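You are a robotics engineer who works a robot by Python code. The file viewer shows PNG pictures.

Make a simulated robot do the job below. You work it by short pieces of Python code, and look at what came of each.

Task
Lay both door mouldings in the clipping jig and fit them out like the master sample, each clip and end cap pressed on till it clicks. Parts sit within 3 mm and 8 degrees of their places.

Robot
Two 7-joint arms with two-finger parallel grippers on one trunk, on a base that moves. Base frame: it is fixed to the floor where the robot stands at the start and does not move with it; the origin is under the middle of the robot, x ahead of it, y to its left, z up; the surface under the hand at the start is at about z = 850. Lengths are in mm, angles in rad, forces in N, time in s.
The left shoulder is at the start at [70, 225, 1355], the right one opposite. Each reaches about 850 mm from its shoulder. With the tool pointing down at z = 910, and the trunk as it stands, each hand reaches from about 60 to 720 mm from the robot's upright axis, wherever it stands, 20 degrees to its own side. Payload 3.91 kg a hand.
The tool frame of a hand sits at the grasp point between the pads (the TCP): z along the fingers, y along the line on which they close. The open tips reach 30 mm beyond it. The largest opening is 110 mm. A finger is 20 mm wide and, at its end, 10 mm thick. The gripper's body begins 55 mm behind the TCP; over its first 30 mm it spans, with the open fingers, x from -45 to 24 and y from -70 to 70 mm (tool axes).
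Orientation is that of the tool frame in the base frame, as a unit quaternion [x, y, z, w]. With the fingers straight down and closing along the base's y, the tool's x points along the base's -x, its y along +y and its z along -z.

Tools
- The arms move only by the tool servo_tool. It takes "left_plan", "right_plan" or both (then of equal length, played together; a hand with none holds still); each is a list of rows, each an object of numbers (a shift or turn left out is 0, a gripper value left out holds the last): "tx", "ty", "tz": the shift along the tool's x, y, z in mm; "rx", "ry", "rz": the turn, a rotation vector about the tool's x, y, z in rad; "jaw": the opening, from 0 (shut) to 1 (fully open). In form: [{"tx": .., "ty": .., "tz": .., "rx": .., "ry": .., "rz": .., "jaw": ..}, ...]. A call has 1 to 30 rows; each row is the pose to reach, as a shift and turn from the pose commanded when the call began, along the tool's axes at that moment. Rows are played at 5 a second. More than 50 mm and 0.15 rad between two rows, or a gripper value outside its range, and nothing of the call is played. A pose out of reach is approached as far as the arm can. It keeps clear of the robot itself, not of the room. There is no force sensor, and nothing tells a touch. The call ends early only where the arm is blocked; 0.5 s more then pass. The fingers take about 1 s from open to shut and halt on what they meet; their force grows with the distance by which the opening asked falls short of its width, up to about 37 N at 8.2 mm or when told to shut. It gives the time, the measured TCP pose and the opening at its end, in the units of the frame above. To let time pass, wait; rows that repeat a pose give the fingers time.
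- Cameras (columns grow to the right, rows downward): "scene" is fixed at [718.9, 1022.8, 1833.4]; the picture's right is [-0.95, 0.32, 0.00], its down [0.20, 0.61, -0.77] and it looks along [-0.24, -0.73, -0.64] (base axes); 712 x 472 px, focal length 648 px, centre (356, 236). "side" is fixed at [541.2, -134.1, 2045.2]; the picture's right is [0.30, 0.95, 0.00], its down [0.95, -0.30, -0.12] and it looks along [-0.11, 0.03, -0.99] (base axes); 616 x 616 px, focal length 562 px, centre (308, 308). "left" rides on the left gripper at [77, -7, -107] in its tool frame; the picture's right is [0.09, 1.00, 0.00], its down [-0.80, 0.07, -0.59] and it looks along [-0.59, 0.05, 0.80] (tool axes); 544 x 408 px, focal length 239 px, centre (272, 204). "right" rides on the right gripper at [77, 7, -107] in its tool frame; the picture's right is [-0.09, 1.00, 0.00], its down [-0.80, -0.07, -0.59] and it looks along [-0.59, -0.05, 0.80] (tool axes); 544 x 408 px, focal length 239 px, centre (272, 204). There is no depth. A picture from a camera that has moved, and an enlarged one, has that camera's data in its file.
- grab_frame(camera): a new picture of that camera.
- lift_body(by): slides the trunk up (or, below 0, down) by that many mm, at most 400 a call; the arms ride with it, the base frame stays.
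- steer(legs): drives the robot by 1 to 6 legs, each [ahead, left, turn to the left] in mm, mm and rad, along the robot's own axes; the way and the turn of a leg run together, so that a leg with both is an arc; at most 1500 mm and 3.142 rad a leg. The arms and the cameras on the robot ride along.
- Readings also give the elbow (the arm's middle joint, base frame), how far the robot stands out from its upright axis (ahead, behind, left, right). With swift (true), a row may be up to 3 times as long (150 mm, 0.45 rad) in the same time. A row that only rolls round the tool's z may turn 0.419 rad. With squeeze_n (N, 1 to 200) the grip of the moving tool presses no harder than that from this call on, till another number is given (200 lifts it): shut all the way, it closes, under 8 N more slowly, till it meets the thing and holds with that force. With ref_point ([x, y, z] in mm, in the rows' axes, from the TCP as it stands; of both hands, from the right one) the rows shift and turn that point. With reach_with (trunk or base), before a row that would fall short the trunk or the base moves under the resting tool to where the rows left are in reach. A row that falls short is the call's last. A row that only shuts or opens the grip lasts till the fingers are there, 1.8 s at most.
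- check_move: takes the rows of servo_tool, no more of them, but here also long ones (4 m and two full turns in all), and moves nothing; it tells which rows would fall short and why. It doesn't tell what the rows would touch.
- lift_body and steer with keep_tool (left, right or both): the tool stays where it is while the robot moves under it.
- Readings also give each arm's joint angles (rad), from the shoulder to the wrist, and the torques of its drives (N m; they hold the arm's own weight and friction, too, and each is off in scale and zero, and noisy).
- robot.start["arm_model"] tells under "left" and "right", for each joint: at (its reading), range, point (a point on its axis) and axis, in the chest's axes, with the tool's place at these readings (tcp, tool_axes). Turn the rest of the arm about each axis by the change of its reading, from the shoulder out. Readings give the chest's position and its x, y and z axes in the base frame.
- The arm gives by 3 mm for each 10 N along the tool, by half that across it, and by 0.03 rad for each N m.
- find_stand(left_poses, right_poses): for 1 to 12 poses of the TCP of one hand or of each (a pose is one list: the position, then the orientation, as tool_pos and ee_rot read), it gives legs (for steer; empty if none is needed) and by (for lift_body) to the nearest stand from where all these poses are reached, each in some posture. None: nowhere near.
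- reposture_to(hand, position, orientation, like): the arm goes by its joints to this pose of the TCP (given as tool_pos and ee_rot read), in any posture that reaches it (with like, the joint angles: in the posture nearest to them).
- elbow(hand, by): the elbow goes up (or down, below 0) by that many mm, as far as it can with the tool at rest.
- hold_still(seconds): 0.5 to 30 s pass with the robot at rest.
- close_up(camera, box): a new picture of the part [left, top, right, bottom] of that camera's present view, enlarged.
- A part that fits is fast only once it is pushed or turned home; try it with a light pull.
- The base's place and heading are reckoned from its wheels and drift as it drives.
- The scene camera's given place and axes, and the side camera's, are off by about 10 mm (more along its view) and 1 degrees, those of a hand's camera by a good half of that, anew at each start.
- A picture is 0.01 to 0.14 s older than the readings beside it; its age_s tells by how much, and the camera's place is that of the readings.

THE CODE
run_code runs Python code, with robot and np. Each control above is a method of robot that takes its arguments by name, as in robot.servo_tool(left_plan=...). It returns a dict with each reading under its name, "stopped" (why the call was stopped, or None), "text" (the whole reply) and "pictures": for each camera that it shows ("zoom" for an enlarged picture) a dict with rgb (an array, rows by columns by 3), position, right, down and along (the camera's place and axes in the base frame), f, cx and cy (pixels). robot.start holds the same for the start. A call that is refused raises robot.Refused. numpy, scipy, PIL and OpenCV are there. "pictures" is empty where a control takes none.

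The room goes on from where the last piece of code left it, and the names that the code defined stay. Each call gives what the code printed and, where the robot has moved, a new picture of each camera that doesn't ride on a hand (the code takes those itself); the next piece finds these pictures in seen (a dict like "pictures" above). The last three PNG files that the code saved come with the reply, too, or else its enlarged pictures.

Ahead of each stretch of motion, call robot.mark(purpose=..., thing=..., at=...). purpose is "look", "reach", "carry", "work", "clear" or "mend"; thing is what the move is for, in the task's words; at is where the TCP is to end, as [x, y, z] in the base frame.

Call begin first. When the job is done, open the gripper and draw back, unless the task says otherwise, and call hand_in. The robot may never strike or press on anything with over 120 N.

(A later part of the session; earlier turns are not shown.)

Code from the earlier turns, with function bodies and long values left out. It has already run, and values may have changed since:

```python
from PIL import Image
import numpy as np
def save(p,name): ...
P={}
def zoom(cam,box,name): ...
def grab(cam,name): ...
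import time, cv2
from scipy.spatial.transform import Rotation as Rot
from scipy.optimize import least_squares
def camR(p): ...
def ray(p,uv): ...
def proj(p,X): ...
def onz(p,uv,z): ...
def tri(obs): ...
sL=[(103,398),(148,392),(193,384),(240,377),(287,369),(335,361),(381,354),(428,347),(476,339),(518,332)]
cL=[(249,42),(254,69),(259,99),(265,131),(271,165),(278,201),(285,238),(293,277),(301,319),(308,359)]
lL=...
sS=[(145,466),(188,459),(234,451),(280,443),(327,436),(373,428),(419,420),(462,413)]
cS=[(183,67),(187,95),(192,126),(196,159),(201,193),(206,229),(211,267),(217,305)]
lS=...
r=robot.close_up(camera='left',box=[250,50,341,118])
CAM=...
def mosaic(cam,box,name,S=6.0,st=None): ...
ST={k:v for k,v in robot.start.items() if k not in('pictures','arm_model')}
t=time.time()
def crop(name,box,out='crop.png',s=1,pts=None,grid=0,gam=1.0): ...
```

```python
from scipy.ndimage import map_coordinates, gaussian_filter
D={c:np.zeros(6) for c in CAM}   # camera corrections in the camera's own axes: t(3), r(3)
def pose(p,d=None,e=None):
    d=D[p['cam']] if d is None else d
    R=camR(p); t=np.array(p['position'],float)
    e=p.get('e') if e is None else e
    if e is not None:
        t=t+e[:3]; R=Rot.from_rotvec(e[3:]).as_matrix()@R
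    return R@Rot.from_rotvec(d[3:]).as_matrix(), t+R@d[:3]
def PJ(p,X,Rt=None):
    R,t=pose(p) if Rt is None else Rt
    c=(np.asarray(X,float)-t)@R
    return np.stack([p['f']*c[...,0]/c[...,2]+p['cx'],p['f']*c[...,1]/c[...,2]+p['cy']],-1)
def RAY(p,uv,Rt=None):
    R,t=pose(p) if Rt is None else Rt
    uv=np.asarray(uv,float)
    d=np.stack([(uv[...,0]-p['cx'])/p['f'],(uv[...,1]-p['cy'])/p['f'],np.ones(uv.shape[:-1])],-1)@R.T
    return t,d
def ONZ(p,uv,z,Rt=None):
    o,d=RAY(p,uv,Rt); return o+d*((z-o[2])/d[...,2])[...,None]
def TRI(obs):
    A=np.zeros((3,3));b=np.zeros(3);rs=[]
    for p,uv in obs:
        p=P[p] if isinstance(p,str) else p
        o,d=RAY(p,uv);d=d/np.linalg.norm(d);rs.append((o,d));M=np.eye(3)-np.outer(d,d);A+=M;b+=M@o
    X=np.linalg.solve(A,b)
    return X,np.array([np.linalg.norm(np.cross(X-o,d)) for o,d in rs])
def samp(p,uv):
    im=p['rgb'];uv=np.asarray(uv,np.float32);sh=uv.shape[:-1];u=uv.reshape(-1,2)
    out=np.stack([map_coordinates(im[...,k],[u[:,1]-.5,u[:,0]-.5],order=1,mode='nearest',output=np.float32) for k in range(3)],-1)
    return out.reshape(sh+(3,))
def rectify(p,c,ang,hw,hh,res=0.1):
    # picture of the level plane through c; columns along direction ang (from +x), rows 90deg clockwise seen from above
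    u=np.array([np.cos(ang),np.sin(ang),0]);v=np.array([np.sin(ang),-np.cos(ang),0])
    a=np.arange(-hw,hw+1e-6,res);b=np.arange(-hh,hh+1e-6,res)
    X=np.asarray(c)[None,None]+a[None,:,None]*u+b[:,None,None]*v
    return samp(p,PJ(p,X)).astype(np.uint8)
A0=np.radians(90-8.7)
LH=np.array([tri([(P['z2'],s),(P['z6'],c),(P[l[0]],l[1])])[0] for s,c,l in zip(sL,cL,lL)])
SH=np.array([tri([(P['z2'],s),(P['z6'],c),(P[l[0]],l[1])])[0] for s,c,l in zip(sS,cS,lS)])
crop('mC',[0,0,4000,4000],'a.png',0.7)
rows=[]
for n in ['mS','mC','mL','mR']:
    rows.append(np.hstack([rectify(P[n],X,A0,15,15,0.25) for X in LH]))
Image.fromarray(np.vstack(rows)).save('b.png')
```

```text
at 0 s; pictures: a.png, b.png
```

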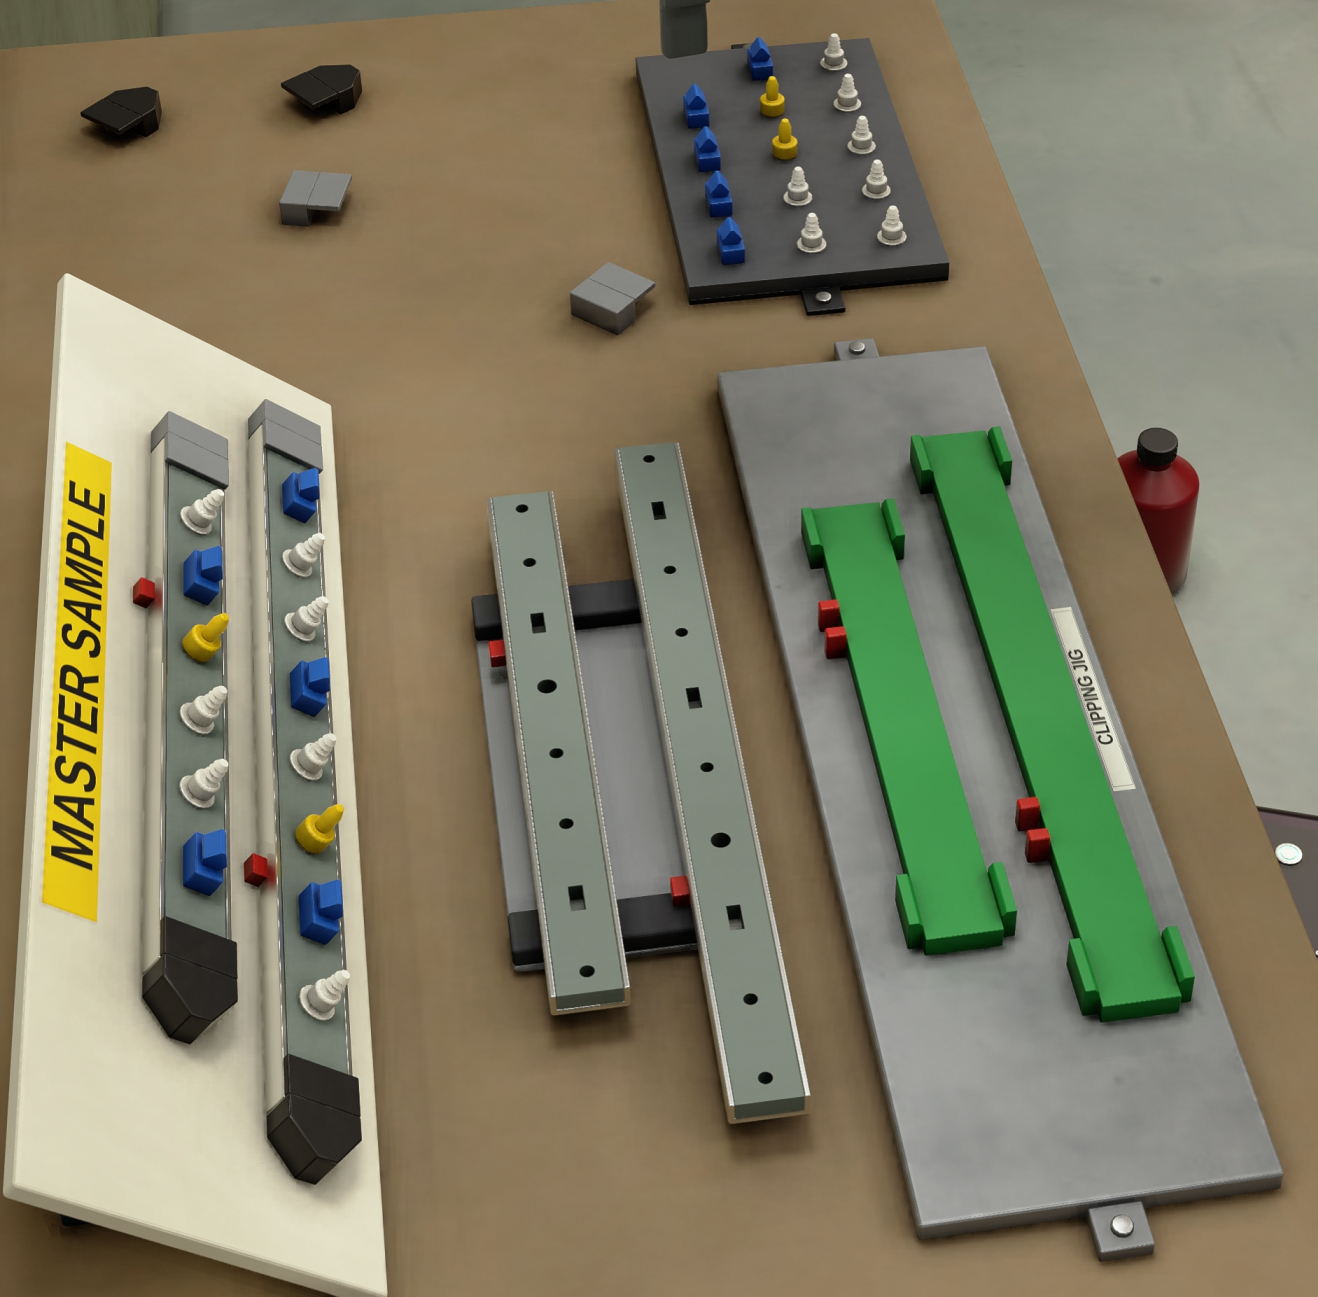

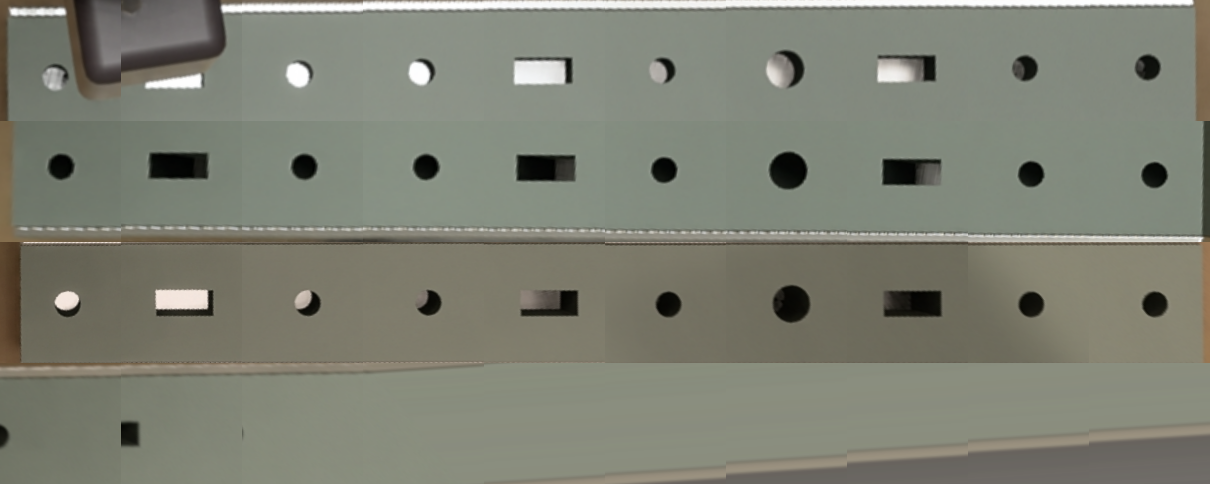

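```python
KL='cbwwbwybwc'; KS='cwbywwbc'
def holefit(p,X,kind,ang,search=4.0,res=0.1,dbg=None):
    hw=(7.2 if kind=='b' else 4.7 if kind=='y' else 3.2); hh=(3.2 if kind=='b' else hw)
    Wd=hw+search+2;Hd=min(hh+search+2,13)
    im=rectify(p,X,ang,Wd,Hd,res).astype(np.float32)
    im=cv2.GaussianBlur(im,(0,0),1.0)
    bg=np.median(im.reshape(-1,3),0)
    df=np.linalg.norm(im-bg,axis=2)
    m=np.clip(df/25.,0,1).astype(np.float32)
    yy,xx=np.mgrid[-int((hh+1.2)/res):int((hh+1.2)/res)+1,-int((hw+1.2)/res):int((hw+1.2)/res)+1]*res
    sd=(np.maximum(abs(xx)-hw,abs(yy)-hh) if kind=='b' else np.hypot(xx,yy)-hw)
    T=np.where(sd<0,1.0,np.where(sd<1.2,-1.0,0)).astype(np.float32)
    sc=cv2.matchTemplate(m,T,cv2.TM_CCORR)
    j,i=np.unravel_index(np.argmax(sc),sc.shape)
    c=np.array([(i+T.shape[1]//2)*res-Wd,(j+T.shape[0]//2)*res-Hd])
    q=sc.max()/(T>0).sum()
    if kind=='b':
        B=[(x,s*hh,0,s) for x in np.linspace(-hw+1,hw-1,20) for s in(-1,1)]+[(s*hw,y,s,0) for y in np.linspace(-hh+1,hh-1,14) for s in(-1,1)]
    else:
        B=[(hw*np.cos(a),hw*np.sin(a),np.cos(a),np.sin(a)) for a in np.linspace(0,2*np.pi,60,endpoint=False)]
    B=np.array(B);ts=np.arange(1.3,-1.3,-0.02)
    for it in range(2):
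        pts=c+B[:,None,:2]+ts[None,:,None]*B[:,None,2:]
        v=np.stack([map_coordinates(im[...,k],[(pts[...,1]+Hd)/res,(pts[...,0]+Wd)/res],order=1) for k in range(3)],-1)
        dv=np.linalg.norm(v-v[:,:15].mean(1,keepdims=True),axis=2)
        off=np.full(len(B),np.nan)
        for k in range(len(B)):
            w=np.where(dv[k]>14)[0]
            if len(w)==0: continue
            pk=dv[k,w[0]:w[0]+45].max()
            if pk<22: continue
            off[k]=ts[np.where(dv[k]>pk/2)[0][0]]
        ok=~np.isnan(off)
        if ok.sum()<15: return None
        s=least_squares(lambda z:B[ok,2:]@z[:2]+z[2]-off[ok],np.zeros(3),loss='cauchy',f_scale=0.06)
        c=c+s.x[:2]
    rms=np.median(abs(s.fun))
    u=np.array([np.cos(ang),np.sin(ang),0]);vv=np.array([np.sin(ang),-np.cos(ang),0])
    Xn=np.asarray(X)+c[0]*u+c[1]*vv
    return dict(X=Xn,uv=PJ(p,Xn),q=q,rms=rms,dr=s.x[2],n=ok.mean())
OBS=[]  # (picture, point, uv, sigma)
for n in ['mS','mC','mL']:
    for nm,H,K in(('L',LH,KL),('S',SH,KS)):
        for i,(X,k) in enumerate(zip(H,K)):
            if n=='mS' and nm=='L' and i==1: continue
            h=holefit(P[n],X,k,A0,search=6)
            print(n,nm,i,h and (np.round([h['q'],h['rms'],h['dr'],h['n']],2),h['X']-X))
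            if h: OBS.append((n,f'{nm}{i}',h['uv'],0.5))
for nm,K,uvs in(('L',KL,[(964,500),(1031,503),(1104,507),(1177,510)]),('S',KS,[(951,598),(1012,600),(1078,602),(1143,604)])):
    for i,uv in enumerate(uvs):
        X=ONZ(P['mR'],np.array(uv)*2.,882); h=holefit(P['mR'],X,K[i],A0)
        print(nm,i,h and (np.round([h['q'],h['rms'],h['dr'],h['n']],2),h['X']))
        OBS.append(('mR',f'{nm}{i}',h['uv'],0.7))
```

```text
mS L 0 (array([0.55, 0.06, 0.03, 1.  ]), array([ 3.93, -1.84,  0.  ]))
mS L 2 (array([0.54, 0.04, 0.11, 1.  ]), array([ 3.18, -1.19,  0.  ]))
mS L 3 (array([0.65, 0.03, 0.05, 1.  ]), array([ 2.76, -0.85,  0.  ]))
mS L 4 (array([0.74, 0.05, 0.1 , 1.  ]), array([ 2.46, -0.76,  0.  ]))
mS L 5 (array([ 0.73,  0.04, -0.01,  1.  ]), array([ 2.35, -1.2 ,  0.  ]))
mS L 6 (array([ 0.72,  0.03, -0.01,  0.97]), array([ 2.1 , -0.66,  0.  ]))
mS L 7 (array([0.74, 0.03, 0.01, 0.97]), array([ 1.91, -0.53,  0.  ]))
mS L 8 (array([ 0.75,  0.02, -0.06,  1.  ]), array([ 1.8 , -1.19,  0.  ]))
mS L 9 (array([ 0.75,  0.01, -0.07,  1.  ]), array([ 1.65, -0.7 ,  0.  ]))
mS S 0 (array([0.38, 0.15, 0.46, 0.92]), array([ 3.24, -2.43,  0.  ]))
mS S 1 (array([0.4 , 0.05, 0.23, 1.  ]), array([ 3.46, -0.9 ,  0.  ]))
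mS S 2 (array([0.65, 0.05, 0.08, 1.  ]), array([ 3.75, -0.44,  0.  ]))
mS S 3 (array([0.74, 0.04, 0.12, 1.  ]), array([ 3.14, -0.28,  0.  ]))
mS S 4 (array([0.61, 0.03, 0.12, 1.  ]), array([ 2.64, -0.44,  0.  ]))
mS S 5 (array([0.63, 0.03, 0.08, 1.  ]), array([ 2.44, -0.34,  0.  ]))
mS S 6 (array([0.68, 0.05, 0.1 , 0.96]), array([ 1.99, -0.32,  0.  ]))
mS S 7 (array([0.6 , 0.02, 0.17, 1.  ]), array([ 2.05, -0.59,  0.  ]))
mC L 0 (array([ 0.66,  0.03, -0.03,  1.  ]), array([-3.62,  0.72,  0.  ]))
mC L 1 (array([ 0.74,  0.05, -0.  ,  1.  ]), array([-3.99, -0.11,  0.  ]))
mC L 2 (array([ 0.66,  0.03, -0.04,  1.  ]), array([-3.54,  1.03,  0.  ]))
mC L 3 (array([ 0.65,  0.03, -0.04,  1.  ]), array([-3.45,  1.2 ,  0.  ]))
mC L 4 (array([0.75, 0.04, 0.01, 1.  ]), array([-3.22,  0.89,  0.  ]))
mC L 5 (array([ 0.69,  0.01, -0.05,  1.  ]), array([-2.86,  0.12,  0.  ]))
mC L 6 (array([ 0.8 ,  0.02, -0.04,  1.  ]), array([-2.6 ,  0.87,  0.  ]))
mC L 7 (array([0.78, 0.04, 0.03, 1.  ]), array([-2.11,  1.46,  0.  ]))
mC L 8 (array([ 0.72,  0.02, -0.04,  1.  ]), array([-1.7 ,  0.93,  0.  ]))
mC L 9 (array([ 0.72,  0.02, -0.04,  1.  ]), array([-1.38,  1.47,  0.  ]))
mC S 0 (array([0.56, 0.03, 0.11, 1.  ]), array([-3.23,  1.2 ,  0.  ]))
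mC S 1 (array([0.56, 0.02, 0.13, 1.  ]), array([-3.13,  0.81,  0.  ]))
mC S 2 (array([0.68, 0.05, 0.19, 1.  ]), array([-2.58,  1.08,  0.  ]))
mC S 3 (array([0.72, 0.02, 0.13, 1.  ]), array([-2.66,  0.76,  0.  ]))
mC S 4 (array([0.59, 0.01, 0.12, 1.  ]), array([-2.58,  0.9 ,  0.  ]))
mC S 5 (array([0.58, 0.01, 0.13, 1.  ]), array([-2.26,  1.17,  0.  ]))
mC S 6 (array([0.7 , 0.05, 0.22, 1.  ]), array([-1.95,  1.39,  0.  ]))
mC S 7 (array([0.61, 0.02, 0.13, 1.  ]), array([-1.73,  0.9 ,  0.  ]))
mL L 0 (array([ 0.69,  0.03, -0.01,  1.  ]), array([0.66, 1.74, 0.  ]))
mL L 1 (array([0.78, 0.04, 0.01, 1.  ]), array([0.21, 0.69, 0.  ]))
mL L 2 (array([ 0.76,  0.03, -0.03,  1.  ]), array([0.35, 1.27, 0.  ]))
mL L 3 (array([ 0.73,  0.02, -0.07,  0.78]), array([0.26, 1.24, 0.  ]))
mL L 4 (array([ 0.8 ,  0.02, -0.03,  0.87]), array([0.36, 1.11, 0.  ]))
mL L 5 (array([ 0.78,  0.01, -0.09,  1.  ]), array([0.61, 0.68, 0.  ]))
mL L 6 (array([ 0.86,  0.01, -0.09,  1.  ]), array([0.53, 1.16, 0.  ]))
mL L 7 (array([ 0.82,  0.02, -0.04,  1.  ]), array([0.51, 1.18, 0.  ]))
mL L 8 (array([ 0.6 ,  0.01, -0.08,  1.  ]), array([0.6 , 0.64, 0.  ]))
mL L 9 (array([ 0.75,  0.01, -0.07,  1.  ]), array([0.68, 1.29, 0.  ]))
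mL S 0 (array([0.68, 0.04, 0.02, 0.98]), array([-0.65,  1.89,  0.  ]))
mL S 1 (array([0.59, 0.01, 0.06, 0.82]), array([-0.38,  1.69,  0.  ]))
mL S 2 (array([0.75, 0.02, 0.2 , 1.  ]), array([-0.06,  1.56,  0.  ]))
mL S 3 (array([0.78, 0.02, 0.1 , 1.  ]), array([0.07, 1.53, 0.  ]))
mL S 4 (array([0.65, 0.01, 0.07, 1.  ]), array([-0.11,  1.16,  0.  ]))
mL S 5 (array([0.62, 0.01, 0.07, 1.  ]), array([-0.05,  1.05,  0.  ]))
mL S 6 (array([0.74, 0.02, 0.1 , 1.  ]), array([0.04, 1.07, 0.  ]))
mL S 7 (array([0.64, 0.01, 0.08, 1.  ]), array([0.3 , 1.15, 0.  ]))
L 0 (array([ 0.77,  0.03, -0.19,  1.  ]), array([445.39, -93.44, 882.  ]))
L 1 (array([ 0.81,  0.05, -0.17,  1.  ]), array([450.97, -53.07, 882.  ]))
L 2 (array([ 0.76,  0.04, -0.19,  1.  ]), array([457.12,  -8.55, 882.  ]))
L 3 (array([ 0.77,  0.05, -0.19,  1.  ]), array([463.28,  35.73, 882.  ]))
S 0 (array([ 0.65,  0.04, -0.02,  1.  ]), array([518.06, -74.65, 882.  ]))
S 1 (array([ 0.64,  0.03, -0.02,  1.  ]), array([523.32, -34.09, 882.  ]))
S 2 (array([ 0.76,  0.08, -0.02,  1.  ]), array([528.87,   9.01, 882.  ]))
S 3 (array([ 0.8 ,  0.04, -0.1 ,  1.  ]), array([534.54,  52.38, 882.  ]))
at 0 s; pictures: none, as the robot has not moved
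```

```python
crop('mC',[950,30,1330,400],'a.png',3)
crop('mR',[520,140,1560,800],'b.png',1.3)
crop('mS',[20,320,940,1000],'c.png',1.4)
```

```text
at 0 s; pictures: a.png, b.png, c.png
```

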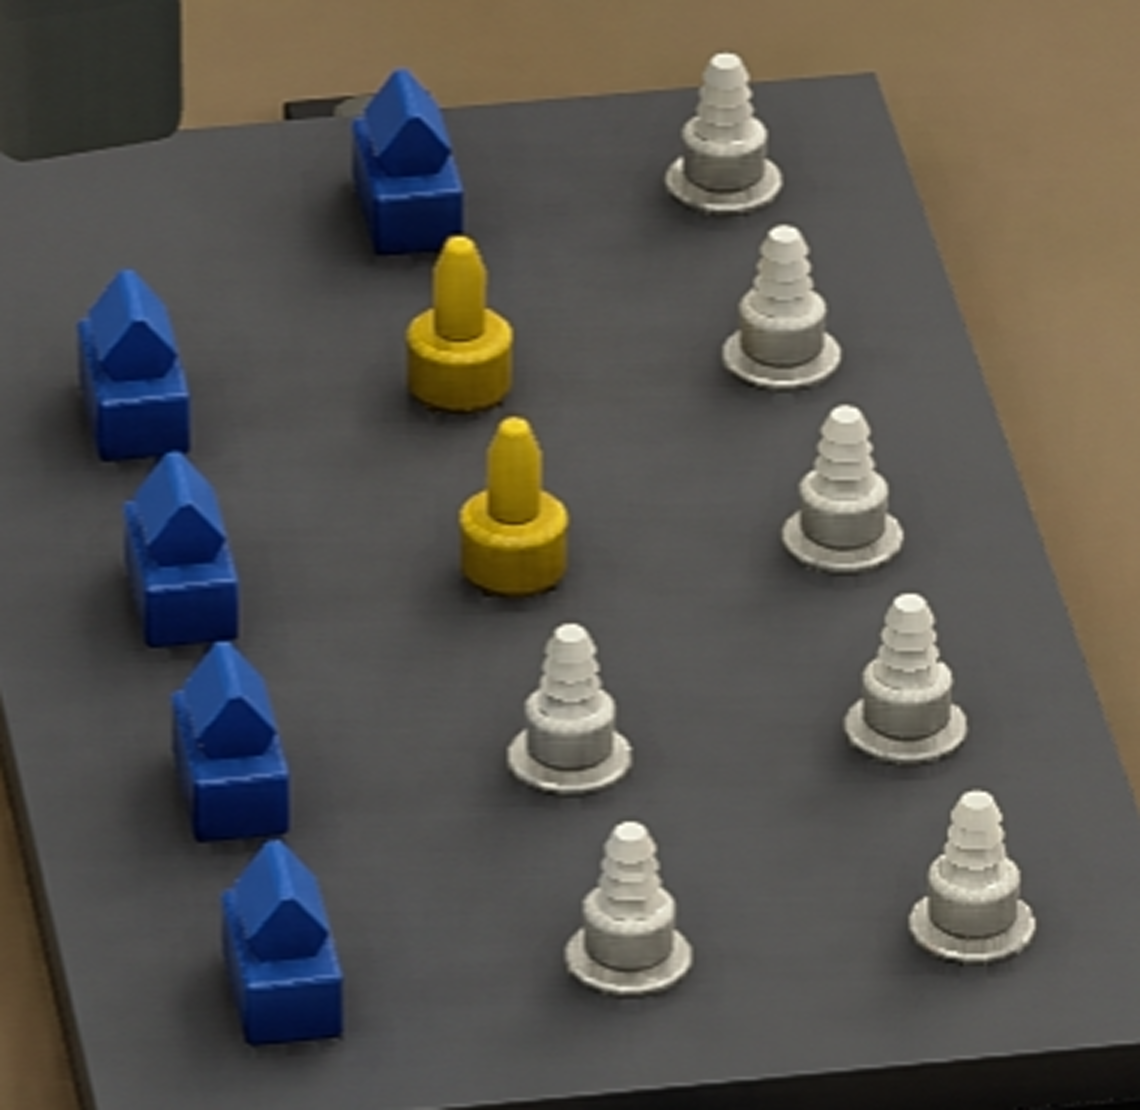

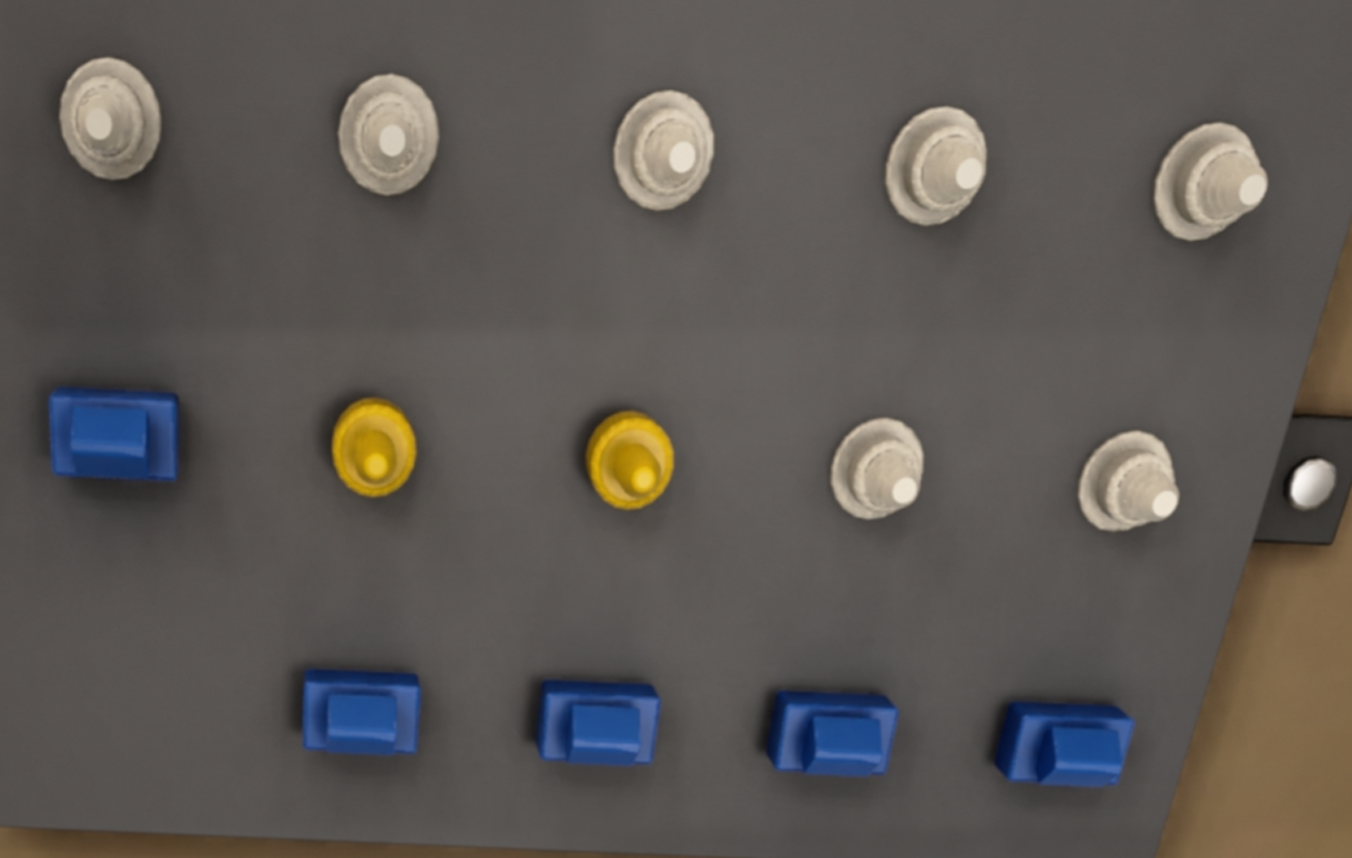

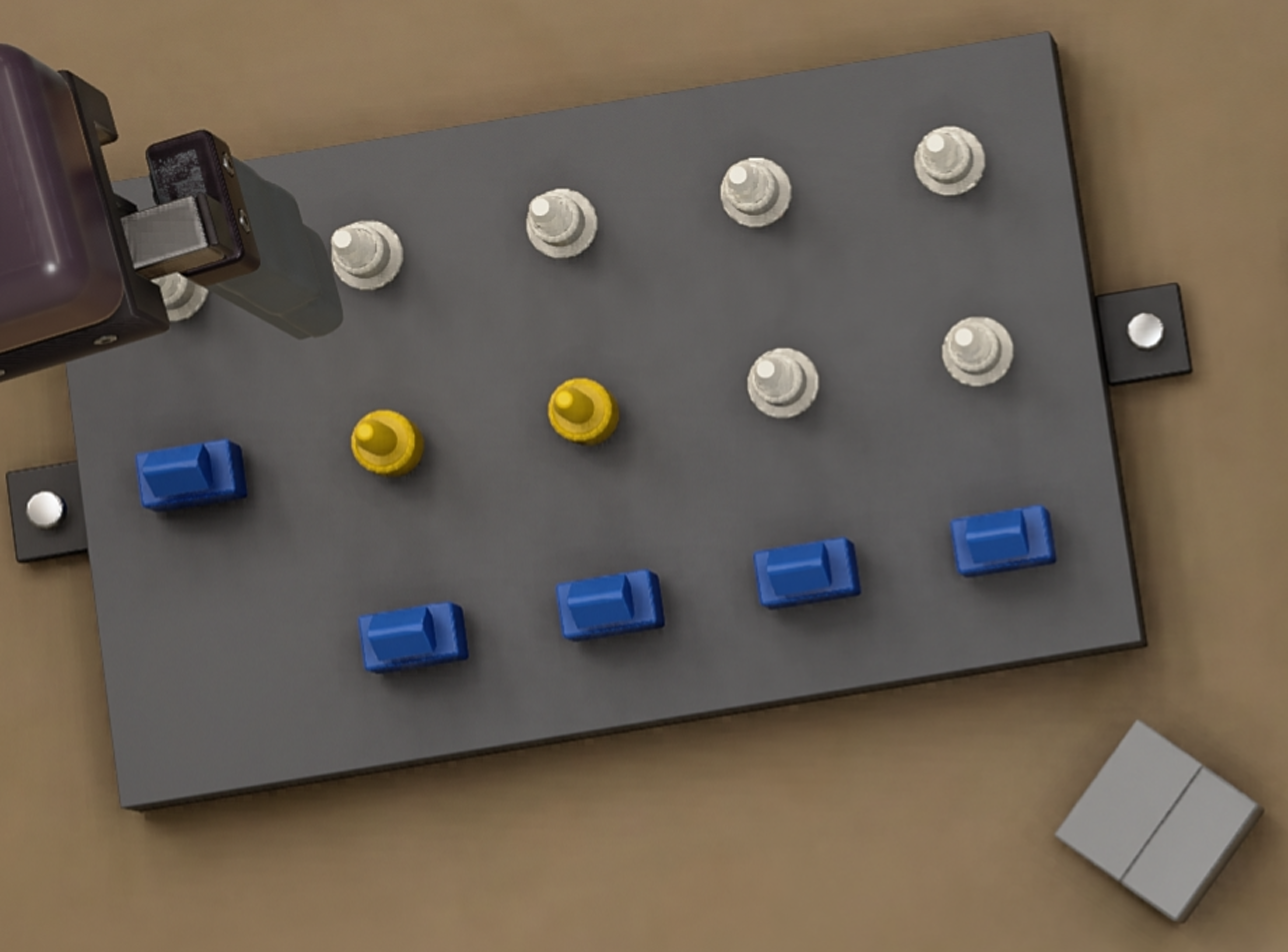

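```python
def addobs(n,org,s,d,sig=0.8):
    for k,uv in d.items(): OBS.append((n,k,np.array(org)+np.array(uv)/s,sig))
addobs('mC',(950,30),3,dict(W00=(726,62),W01=(785,234),W02=(845,414),W03=(910,603),W04=(978,799),W13=(570,633),W14=(631,831),Y11=(459,245),Y12=(513,426),T3=(876,73)),0.6)
addobs('mR',(520,140),1.3,dict(W00=(99,124),W01=(392,140),W02=(682,157),W03=(968,174),W04=(1252,190),W13=(904,490),W14=(1164,503),Y11=(375,465),Y12=(642,479)))
addobs('mS',(20,320),1.4,dict(W01=(342,241),W02=(540,208),W03=(738,176),W04=(935,144),W13=(765,369),W14=(962,337),Y11=(364,433),Y12=(563,401),T0=(1049,32),T1=(1140,641),T2=(121,806),GA0=(1138,721),GA1=(1056,836),GA2=(1178,920),GA3=(1258,806)))
def sheet(items,out,cols=3,size=400,gam=1.0):
    # items: (picture, centre uv, half size)
    ims=[]
    for n,c,h in items:
        p=P[n] if isinstance(n,str) else n
        g=(np.arange(size)+.5)/size*2*h-h
        uv=np.stack(np.meshgrid(c[0]+g,c[1]+g),-1)
        im=samp(p,uv); ims.append((255*(im/255.)**gam).astype(np.uint8))
    while len(ims)%cols: ims.append(ims[0]*0)
    Image.fromarray(np.vstack([np.hstack(ims[i:i+cols]) for i in range(0,len(ims),cols)])).save(out)
    return dict(items=items,cols=cols,size=size)
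def unsheet(S,uv):
    z=S['size'];i=int(uv[0]//z)+S['cols']*int(uv[1]//z);n,c,h=S['items'][i]
    return n,np.array(c)+(np.array(uv)%z)/z*2*h-h
S1=sheet([('mC',(875,425),80),('mC',(450,280),80),('mC',(460,125),80),('mC',(172,162),80),
 ('mL',(1005,370),120),('mL',(605,850),100),('mL',(188,730),110),('mL',(337,1080),100),
 ('mR',(1355,940),90),('mR',(888,1355),80),('mR',(565,1320),80),('mS',(545,1458),90),('mS',(196,1492),90),('mS',(268,1868),90)],'a.png',4,350,0.7)
```

```text
at 0 s; pictures: a.png
```

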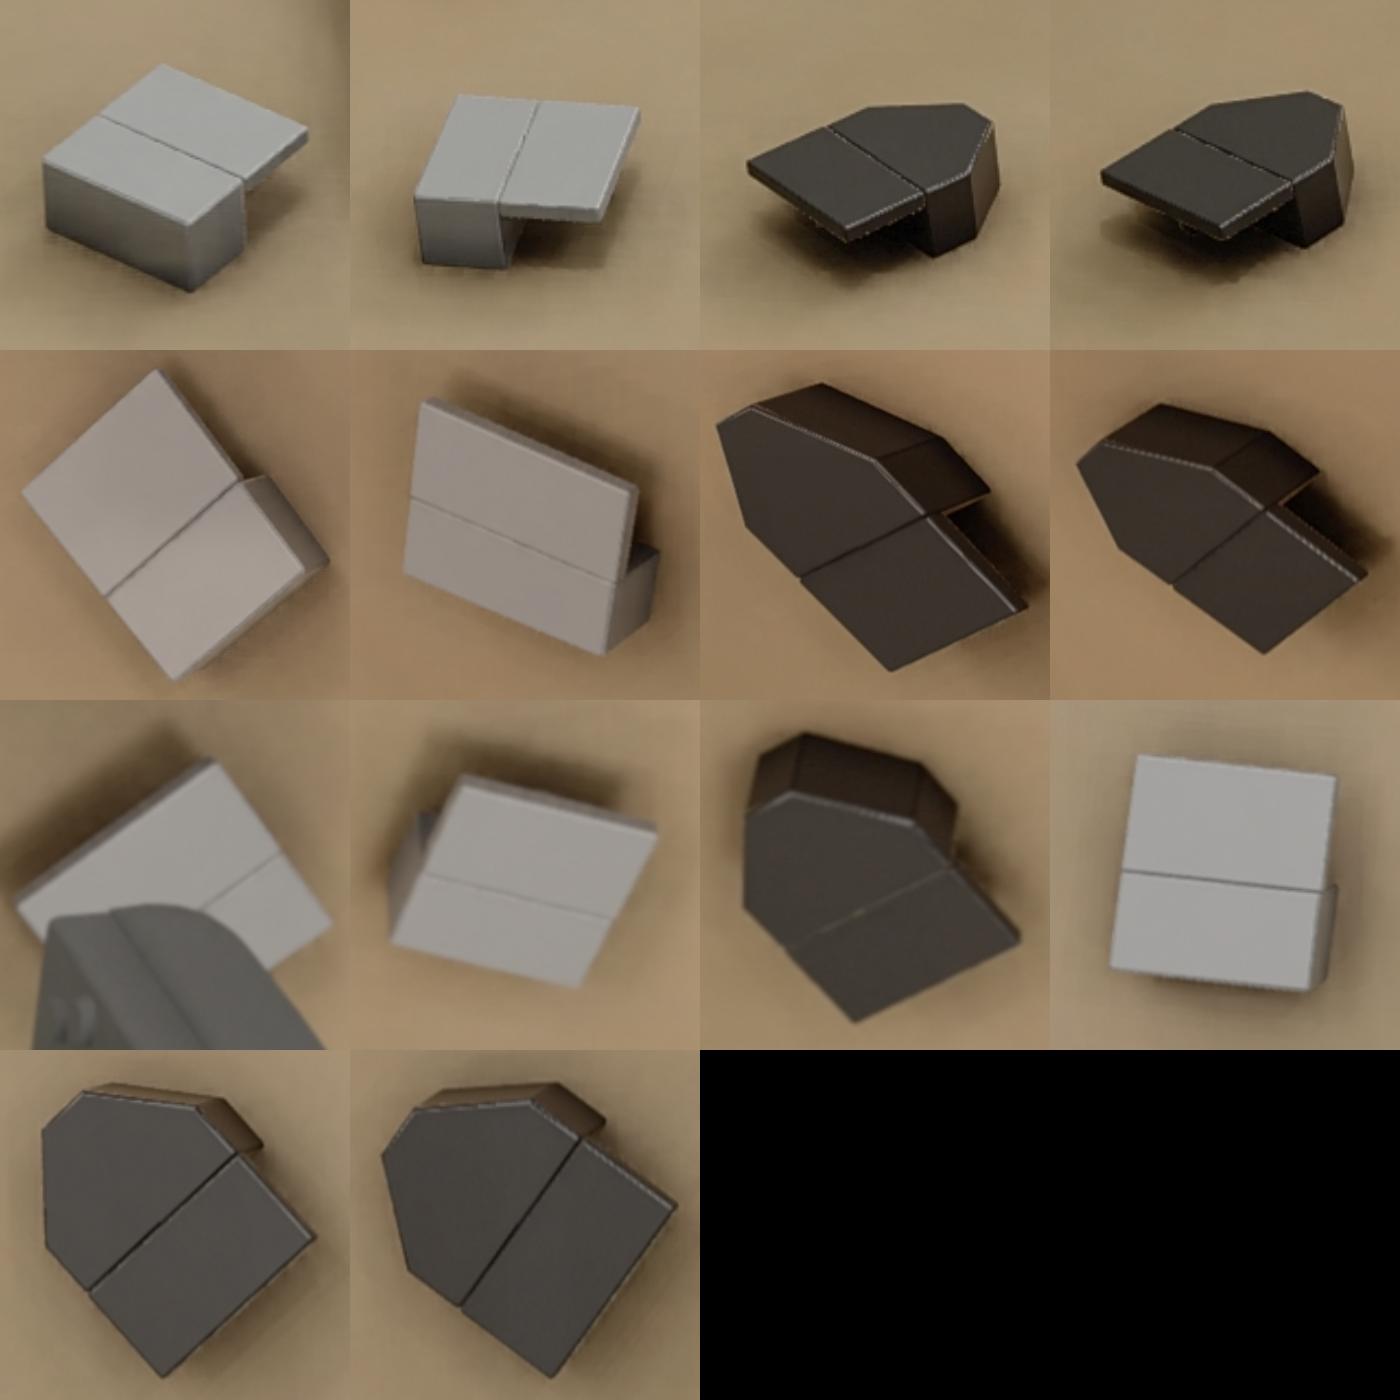

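```python
def addsheet(S,L,sig=0.9):
    for k,uvs in L.items():
        for uv in uvs:
            n,q=unsheet(S,uv); OBS.append((n,k,q,sig))
addsheet(S1,dict(GA0=[(307,127),(157,370),(217,766)],GA1=[(163,64),(22,492),(17,908)],GA2=[(43,161),(173,682)],GA3=[(186,224),(305,570),(333,926)],
GB0=[(1336,777),(600,208),(630,491),(657,831)],GB1=[(1138,755),(640,107),(423,402),(461,784)],GB2=[(1111,967),(458,95),(404,573),(390,944)],GB3=[(1311,989),(415,197),(604,654),(579,988)],
BA0=[(314,1237),(847,229),(1018,611),(1019,941)],BA1=[(163,1378),(747,162),(891,671),(855,1023)],BA2=[(42,1131),(964,103),(717,426),(745,815)],BA3=[(84,1092),(993,121),(753,407),(792,792)],
BB0=[(676,1206),(1223,228),(1358,578)],BB1=[(552,1378),(1101,170),(1264,654)],BB2=[(382,1156),(1307,92),(1077,464)],BB3=[(415,1109),(1341,105),(1106,443)]),1.0)
S2=sheet([('mC',(1218,760),100),('mC',(1372,655),100),('mC',(1368,1298),105),('mC',(1615,1390),105),
 ('mL',(1975,175),160),('mR',(2300,355),150),('mS',(2200,395),100),('mS',(2295,185),100),
 ('mR',(2305,660),150),('mL',(2860,450),160),('mL',(3130,190),170),('mS',(2060,290),60),
 ('mC',(1188,898),60),('mC',(1475,1185),60),('mL',(2185,365),80),('mL',(2852,210),90)],'a.png',4,380,0.8)
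```

```text
at 0 s; pictures: a.png
```

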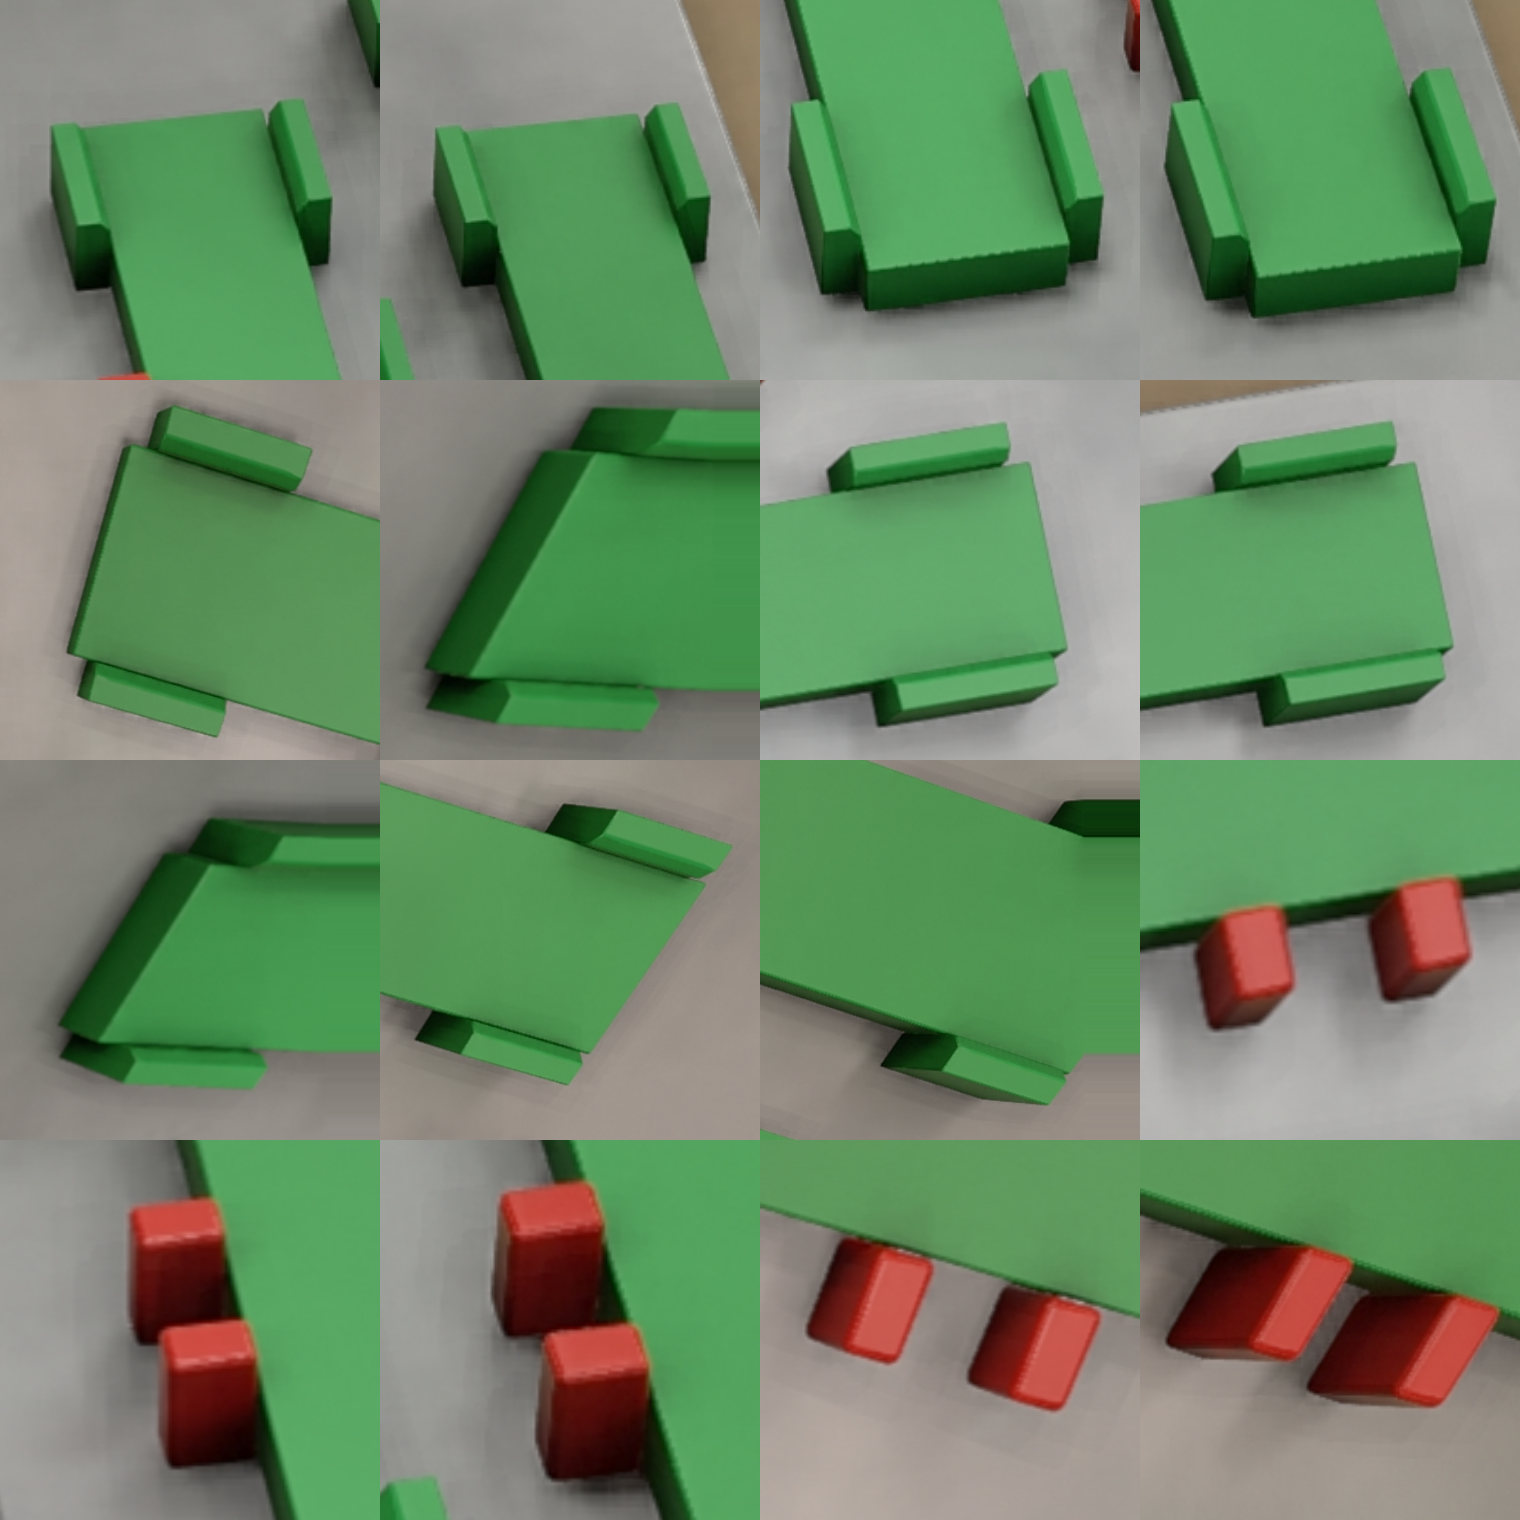

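```python
addsheet(S2,dict(NSmn=[(263,110),(131,446),(209,864)],NSmf=[(77,656),(101,1042)],NLmn=[(639,115),(594,453)],NSpn=[(1068,244),(1029,463),(706,884)],NSpf=[(867,269),(1067,647),(588,1053)],
NLpn=[(1459,250),(1416,463)],NLpf=[(1255,277),(1453,646)],
GSmfa=[(52,127),(89,699),(121,1083)],GSmfb=[(77,226),(217,737),(253,1089)],GSmna=[(303,100),(174,406)],GSmnb=[(331,199),(312,449)],GLmfa=[(436,129),(497,724)],GLmfb=[(463,223),(641,731)],
GSpfa=[(792,103),(899,708),(459,1052)],GSpfb=[(822,234),(1057,684),(569,1085)],GSpna=[(1066,70),(850,447),(618,811)],GSpnb=[(1103,197),(1006,423),(732,846)],
GLpfa=[(1172,103),(1286,705),(941,1072)],GLpfb=[(1211,238),(1445,680),(1049,1105)],GLpna=[(1450,68),(1238,446)],GLpnb=[(1495,199),(1393,422)],
FSa=[(178,1222),(896,1306)],FSb=[(208,1344),(1061,1353)],FLa=[(553,1210),(1258,947),(1301,1303)],FLb=[(595,1354),(1436,919),(1446,1351)]),0.9)
S3=sheet([('mL',(1080,970),130),('mL',(2150,1060),130),('mR',(310,1120),130),('mR',(1320,1040),130),
 ('mS',(2182,752),40),('mS',(1742,1030),40),('mC',(970,1272),40),('mC',(710,935),40),('mL',(2500,850),50),('mL',(1928,935),50),
 ('mC',(1098,1580),80),('mC',(842,1425),80)],'a.png',4,380,0.6)
```

```text
at 0 s; pictures: a.png
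```

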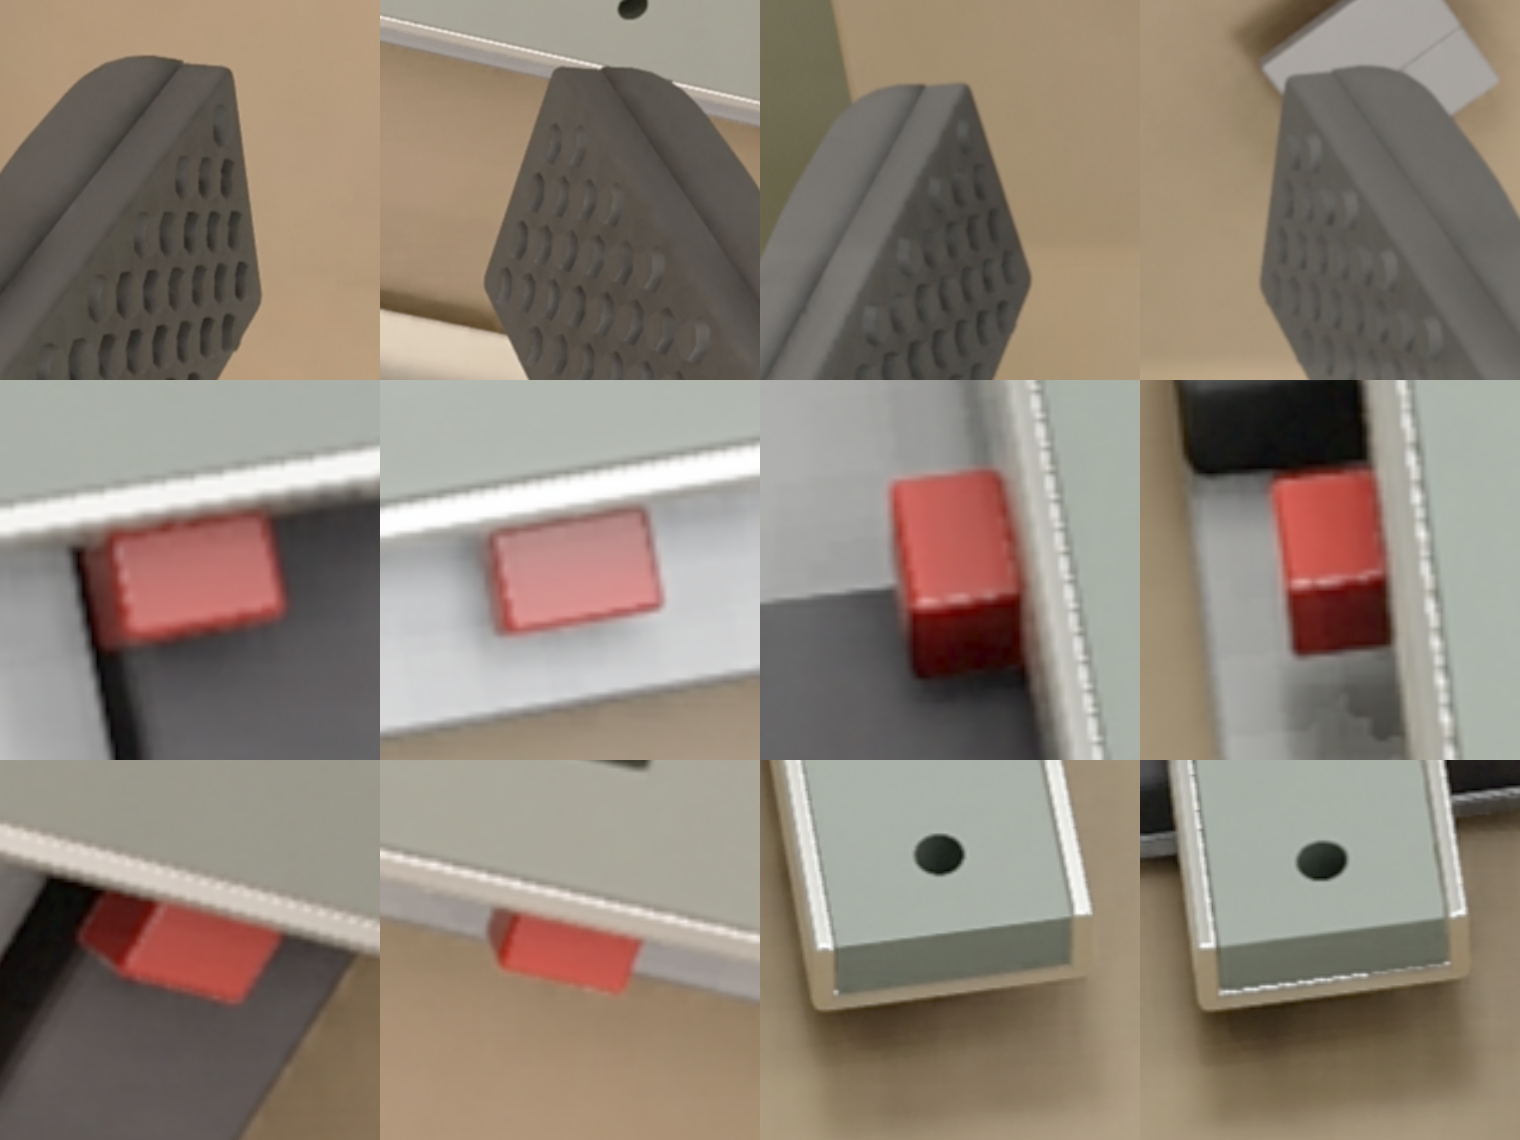

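```python
addsheet(S3,dict(TLa=[(124,643),(893,481),(127,977)],TLb=[(285,614),(911,608),(241,1003)],TSa=[(503,635),(1272,478),(501,967)],TSb=[(663,607),(1287,588),(625,994)]),0.8)
FOBS=[] # (picture, sx, sy, uv, opening)
for uv,sx,sy in [((232,66),1,-1),((262,302),-1,-1),((556,67),1,1),((483,284),-1,1),((968,83),1,-1),((1032,283),-1,-1),((1288,76),1,1),((1259,289),-1,1)]:
    n,q=unsheet(S3,uv); FOBS.append((n,sx,sy,q,110.))
r=robot.grab_frame(camera='left'); print({k:v for k,v in r.items() if k!='pictures'}); print({k:v for k,v in r['pictures']['left'].items() if k!='rgb'})
print(ST)
for h,n in(('left','mL'),('right','mR')):
    Rt=Rot.from_quat(ST[h+'_ee_rot']).as_matrix();p=P[n]
    print(Rt.T@(p['position']-np.array(ST[h+'_tool_pos'])));print(np.round(Rt.T@camR(p),4).tolist())
print([m for m in dir(robot) if not m.startswith('_')])
```

```text
{'stopped': None, 'text': 'taken', 'taken': ''}
{'position': array([ 359.9,  -84.5, 1311.6]), 'right': array([-0.09,  1.  ,  0.  ]), 'down': array([0.8 , 0.07, 0.59]), 'along': array([ 0.59,  0.05, -0.8 ]), 'f': 238.9, 'cx': 272.0, 'cy': 204.0, 'age_s': 0.017}
{'stopped': None, 'text': 't: 0.0\nleft_tool_pos: [437.3, -79.1, 1203.8]\nleft_ee_rot: [0.0, 1.0, 0.001, -0.001]\nleft_grip_width: 109.9\nleft_joint angles: [2.356, -0.094, -2.096, 1.592, -0.934, 0.766, -2.983]\nleft_joint torques: [14.03, 7.83, 4.26, -4.1, -0.01, 0.0, -0.05]\nleft_elbow: [285.1, 181.9, 1559.2]\nright_tool_pos: [294.3, -419.4, 1153.6]\nright_ee_rot: [0.0, 1.0, 0.0, -0.001]\nright_grip_width: 110.1\nright_joint angles: [0.33, 2.271, -0.497, 2.325, -1.044, 0.414, 2.145]\nright_joint torques: [3.57, 10.2, 4.39, -2.51, 0.11, -0.12, 0.07]\nright_elbow: [26.8, -458.7, 1540.0]\ntrunk travel left (down, up): [-850.0, 90.0]\nrobot x, y, heading: [2.2, 1.1, 0.001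]\nstands out: [484.0, 265.0, 282.0, 541.0]\nchest position: [3.4, -3.4, 1354.1]\nchest axes: [[1.0, 0.0, -0.0029], [0.0, 1.0, 0.0022], [0.0029, -0.0022, 1.0]]', 't': 0.0, 'left_tool_pos': [437.3, -79.1, 1203.8], 'left_ee_rot': [0.0, 1.0, 0.001, -0.001], 'left_grip_width': 109.9, 'left_joint angles': [2.356, -0.094, -2.096, 1.592, -0.934, 0.766, -2.983], 'left_joint torques': [14.03, 7.83, 4.26, -4.1, -0.01, 0.0, -0.05], 'left_elbow': [285.1, 181.9, 1559.2], 'right_tool_pos': [294.3, -419.4, 1153.6], 'right_ee_rot': [0.0, 1.0, 0.0, -0.001], 'right_grip_width': 110.1, 'right_joint angles': [0.33, 2.271, -0.497, 2.325, -1.044, 0.414, 2.145], 'right_joint torques': [3.57, 10.2, 4.39, -2.51, 0.11, -0.12, 0.07], 'right_elbow': [26.8, -458.7, 1540.0], 'trunk travel left (down, up)': [-850.0, 90.0], 'robot x, y, heading': [2.2, 1.1, 0.001], 'stands out': [484.0, 265.0, 282.0, 541.0], 'chest position': [3.4, -3.4, 1354.1], 'chest axes': [[1.0, 0.0, -0.0029], [0.0, 1.0, 0.0022], [0.0029, -0.0022, 1.0]]}
[  77.62   -5.18 -107.66]
[[0.0879, -0.8003, -0.5931], [0.9961, 0.0714, 0.0513], [0.0012, -0.5953, 0.8035]]
[  77.21    7.   -107.25]
[[-0.0885, -0.801, -0.5921], [0.9961, -0.0716, -0.052], [-0.0008, -0.5943, 0.8042]]
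['Refused', 'start']
at 0 s; pictures: none, as the robot has not moved
```

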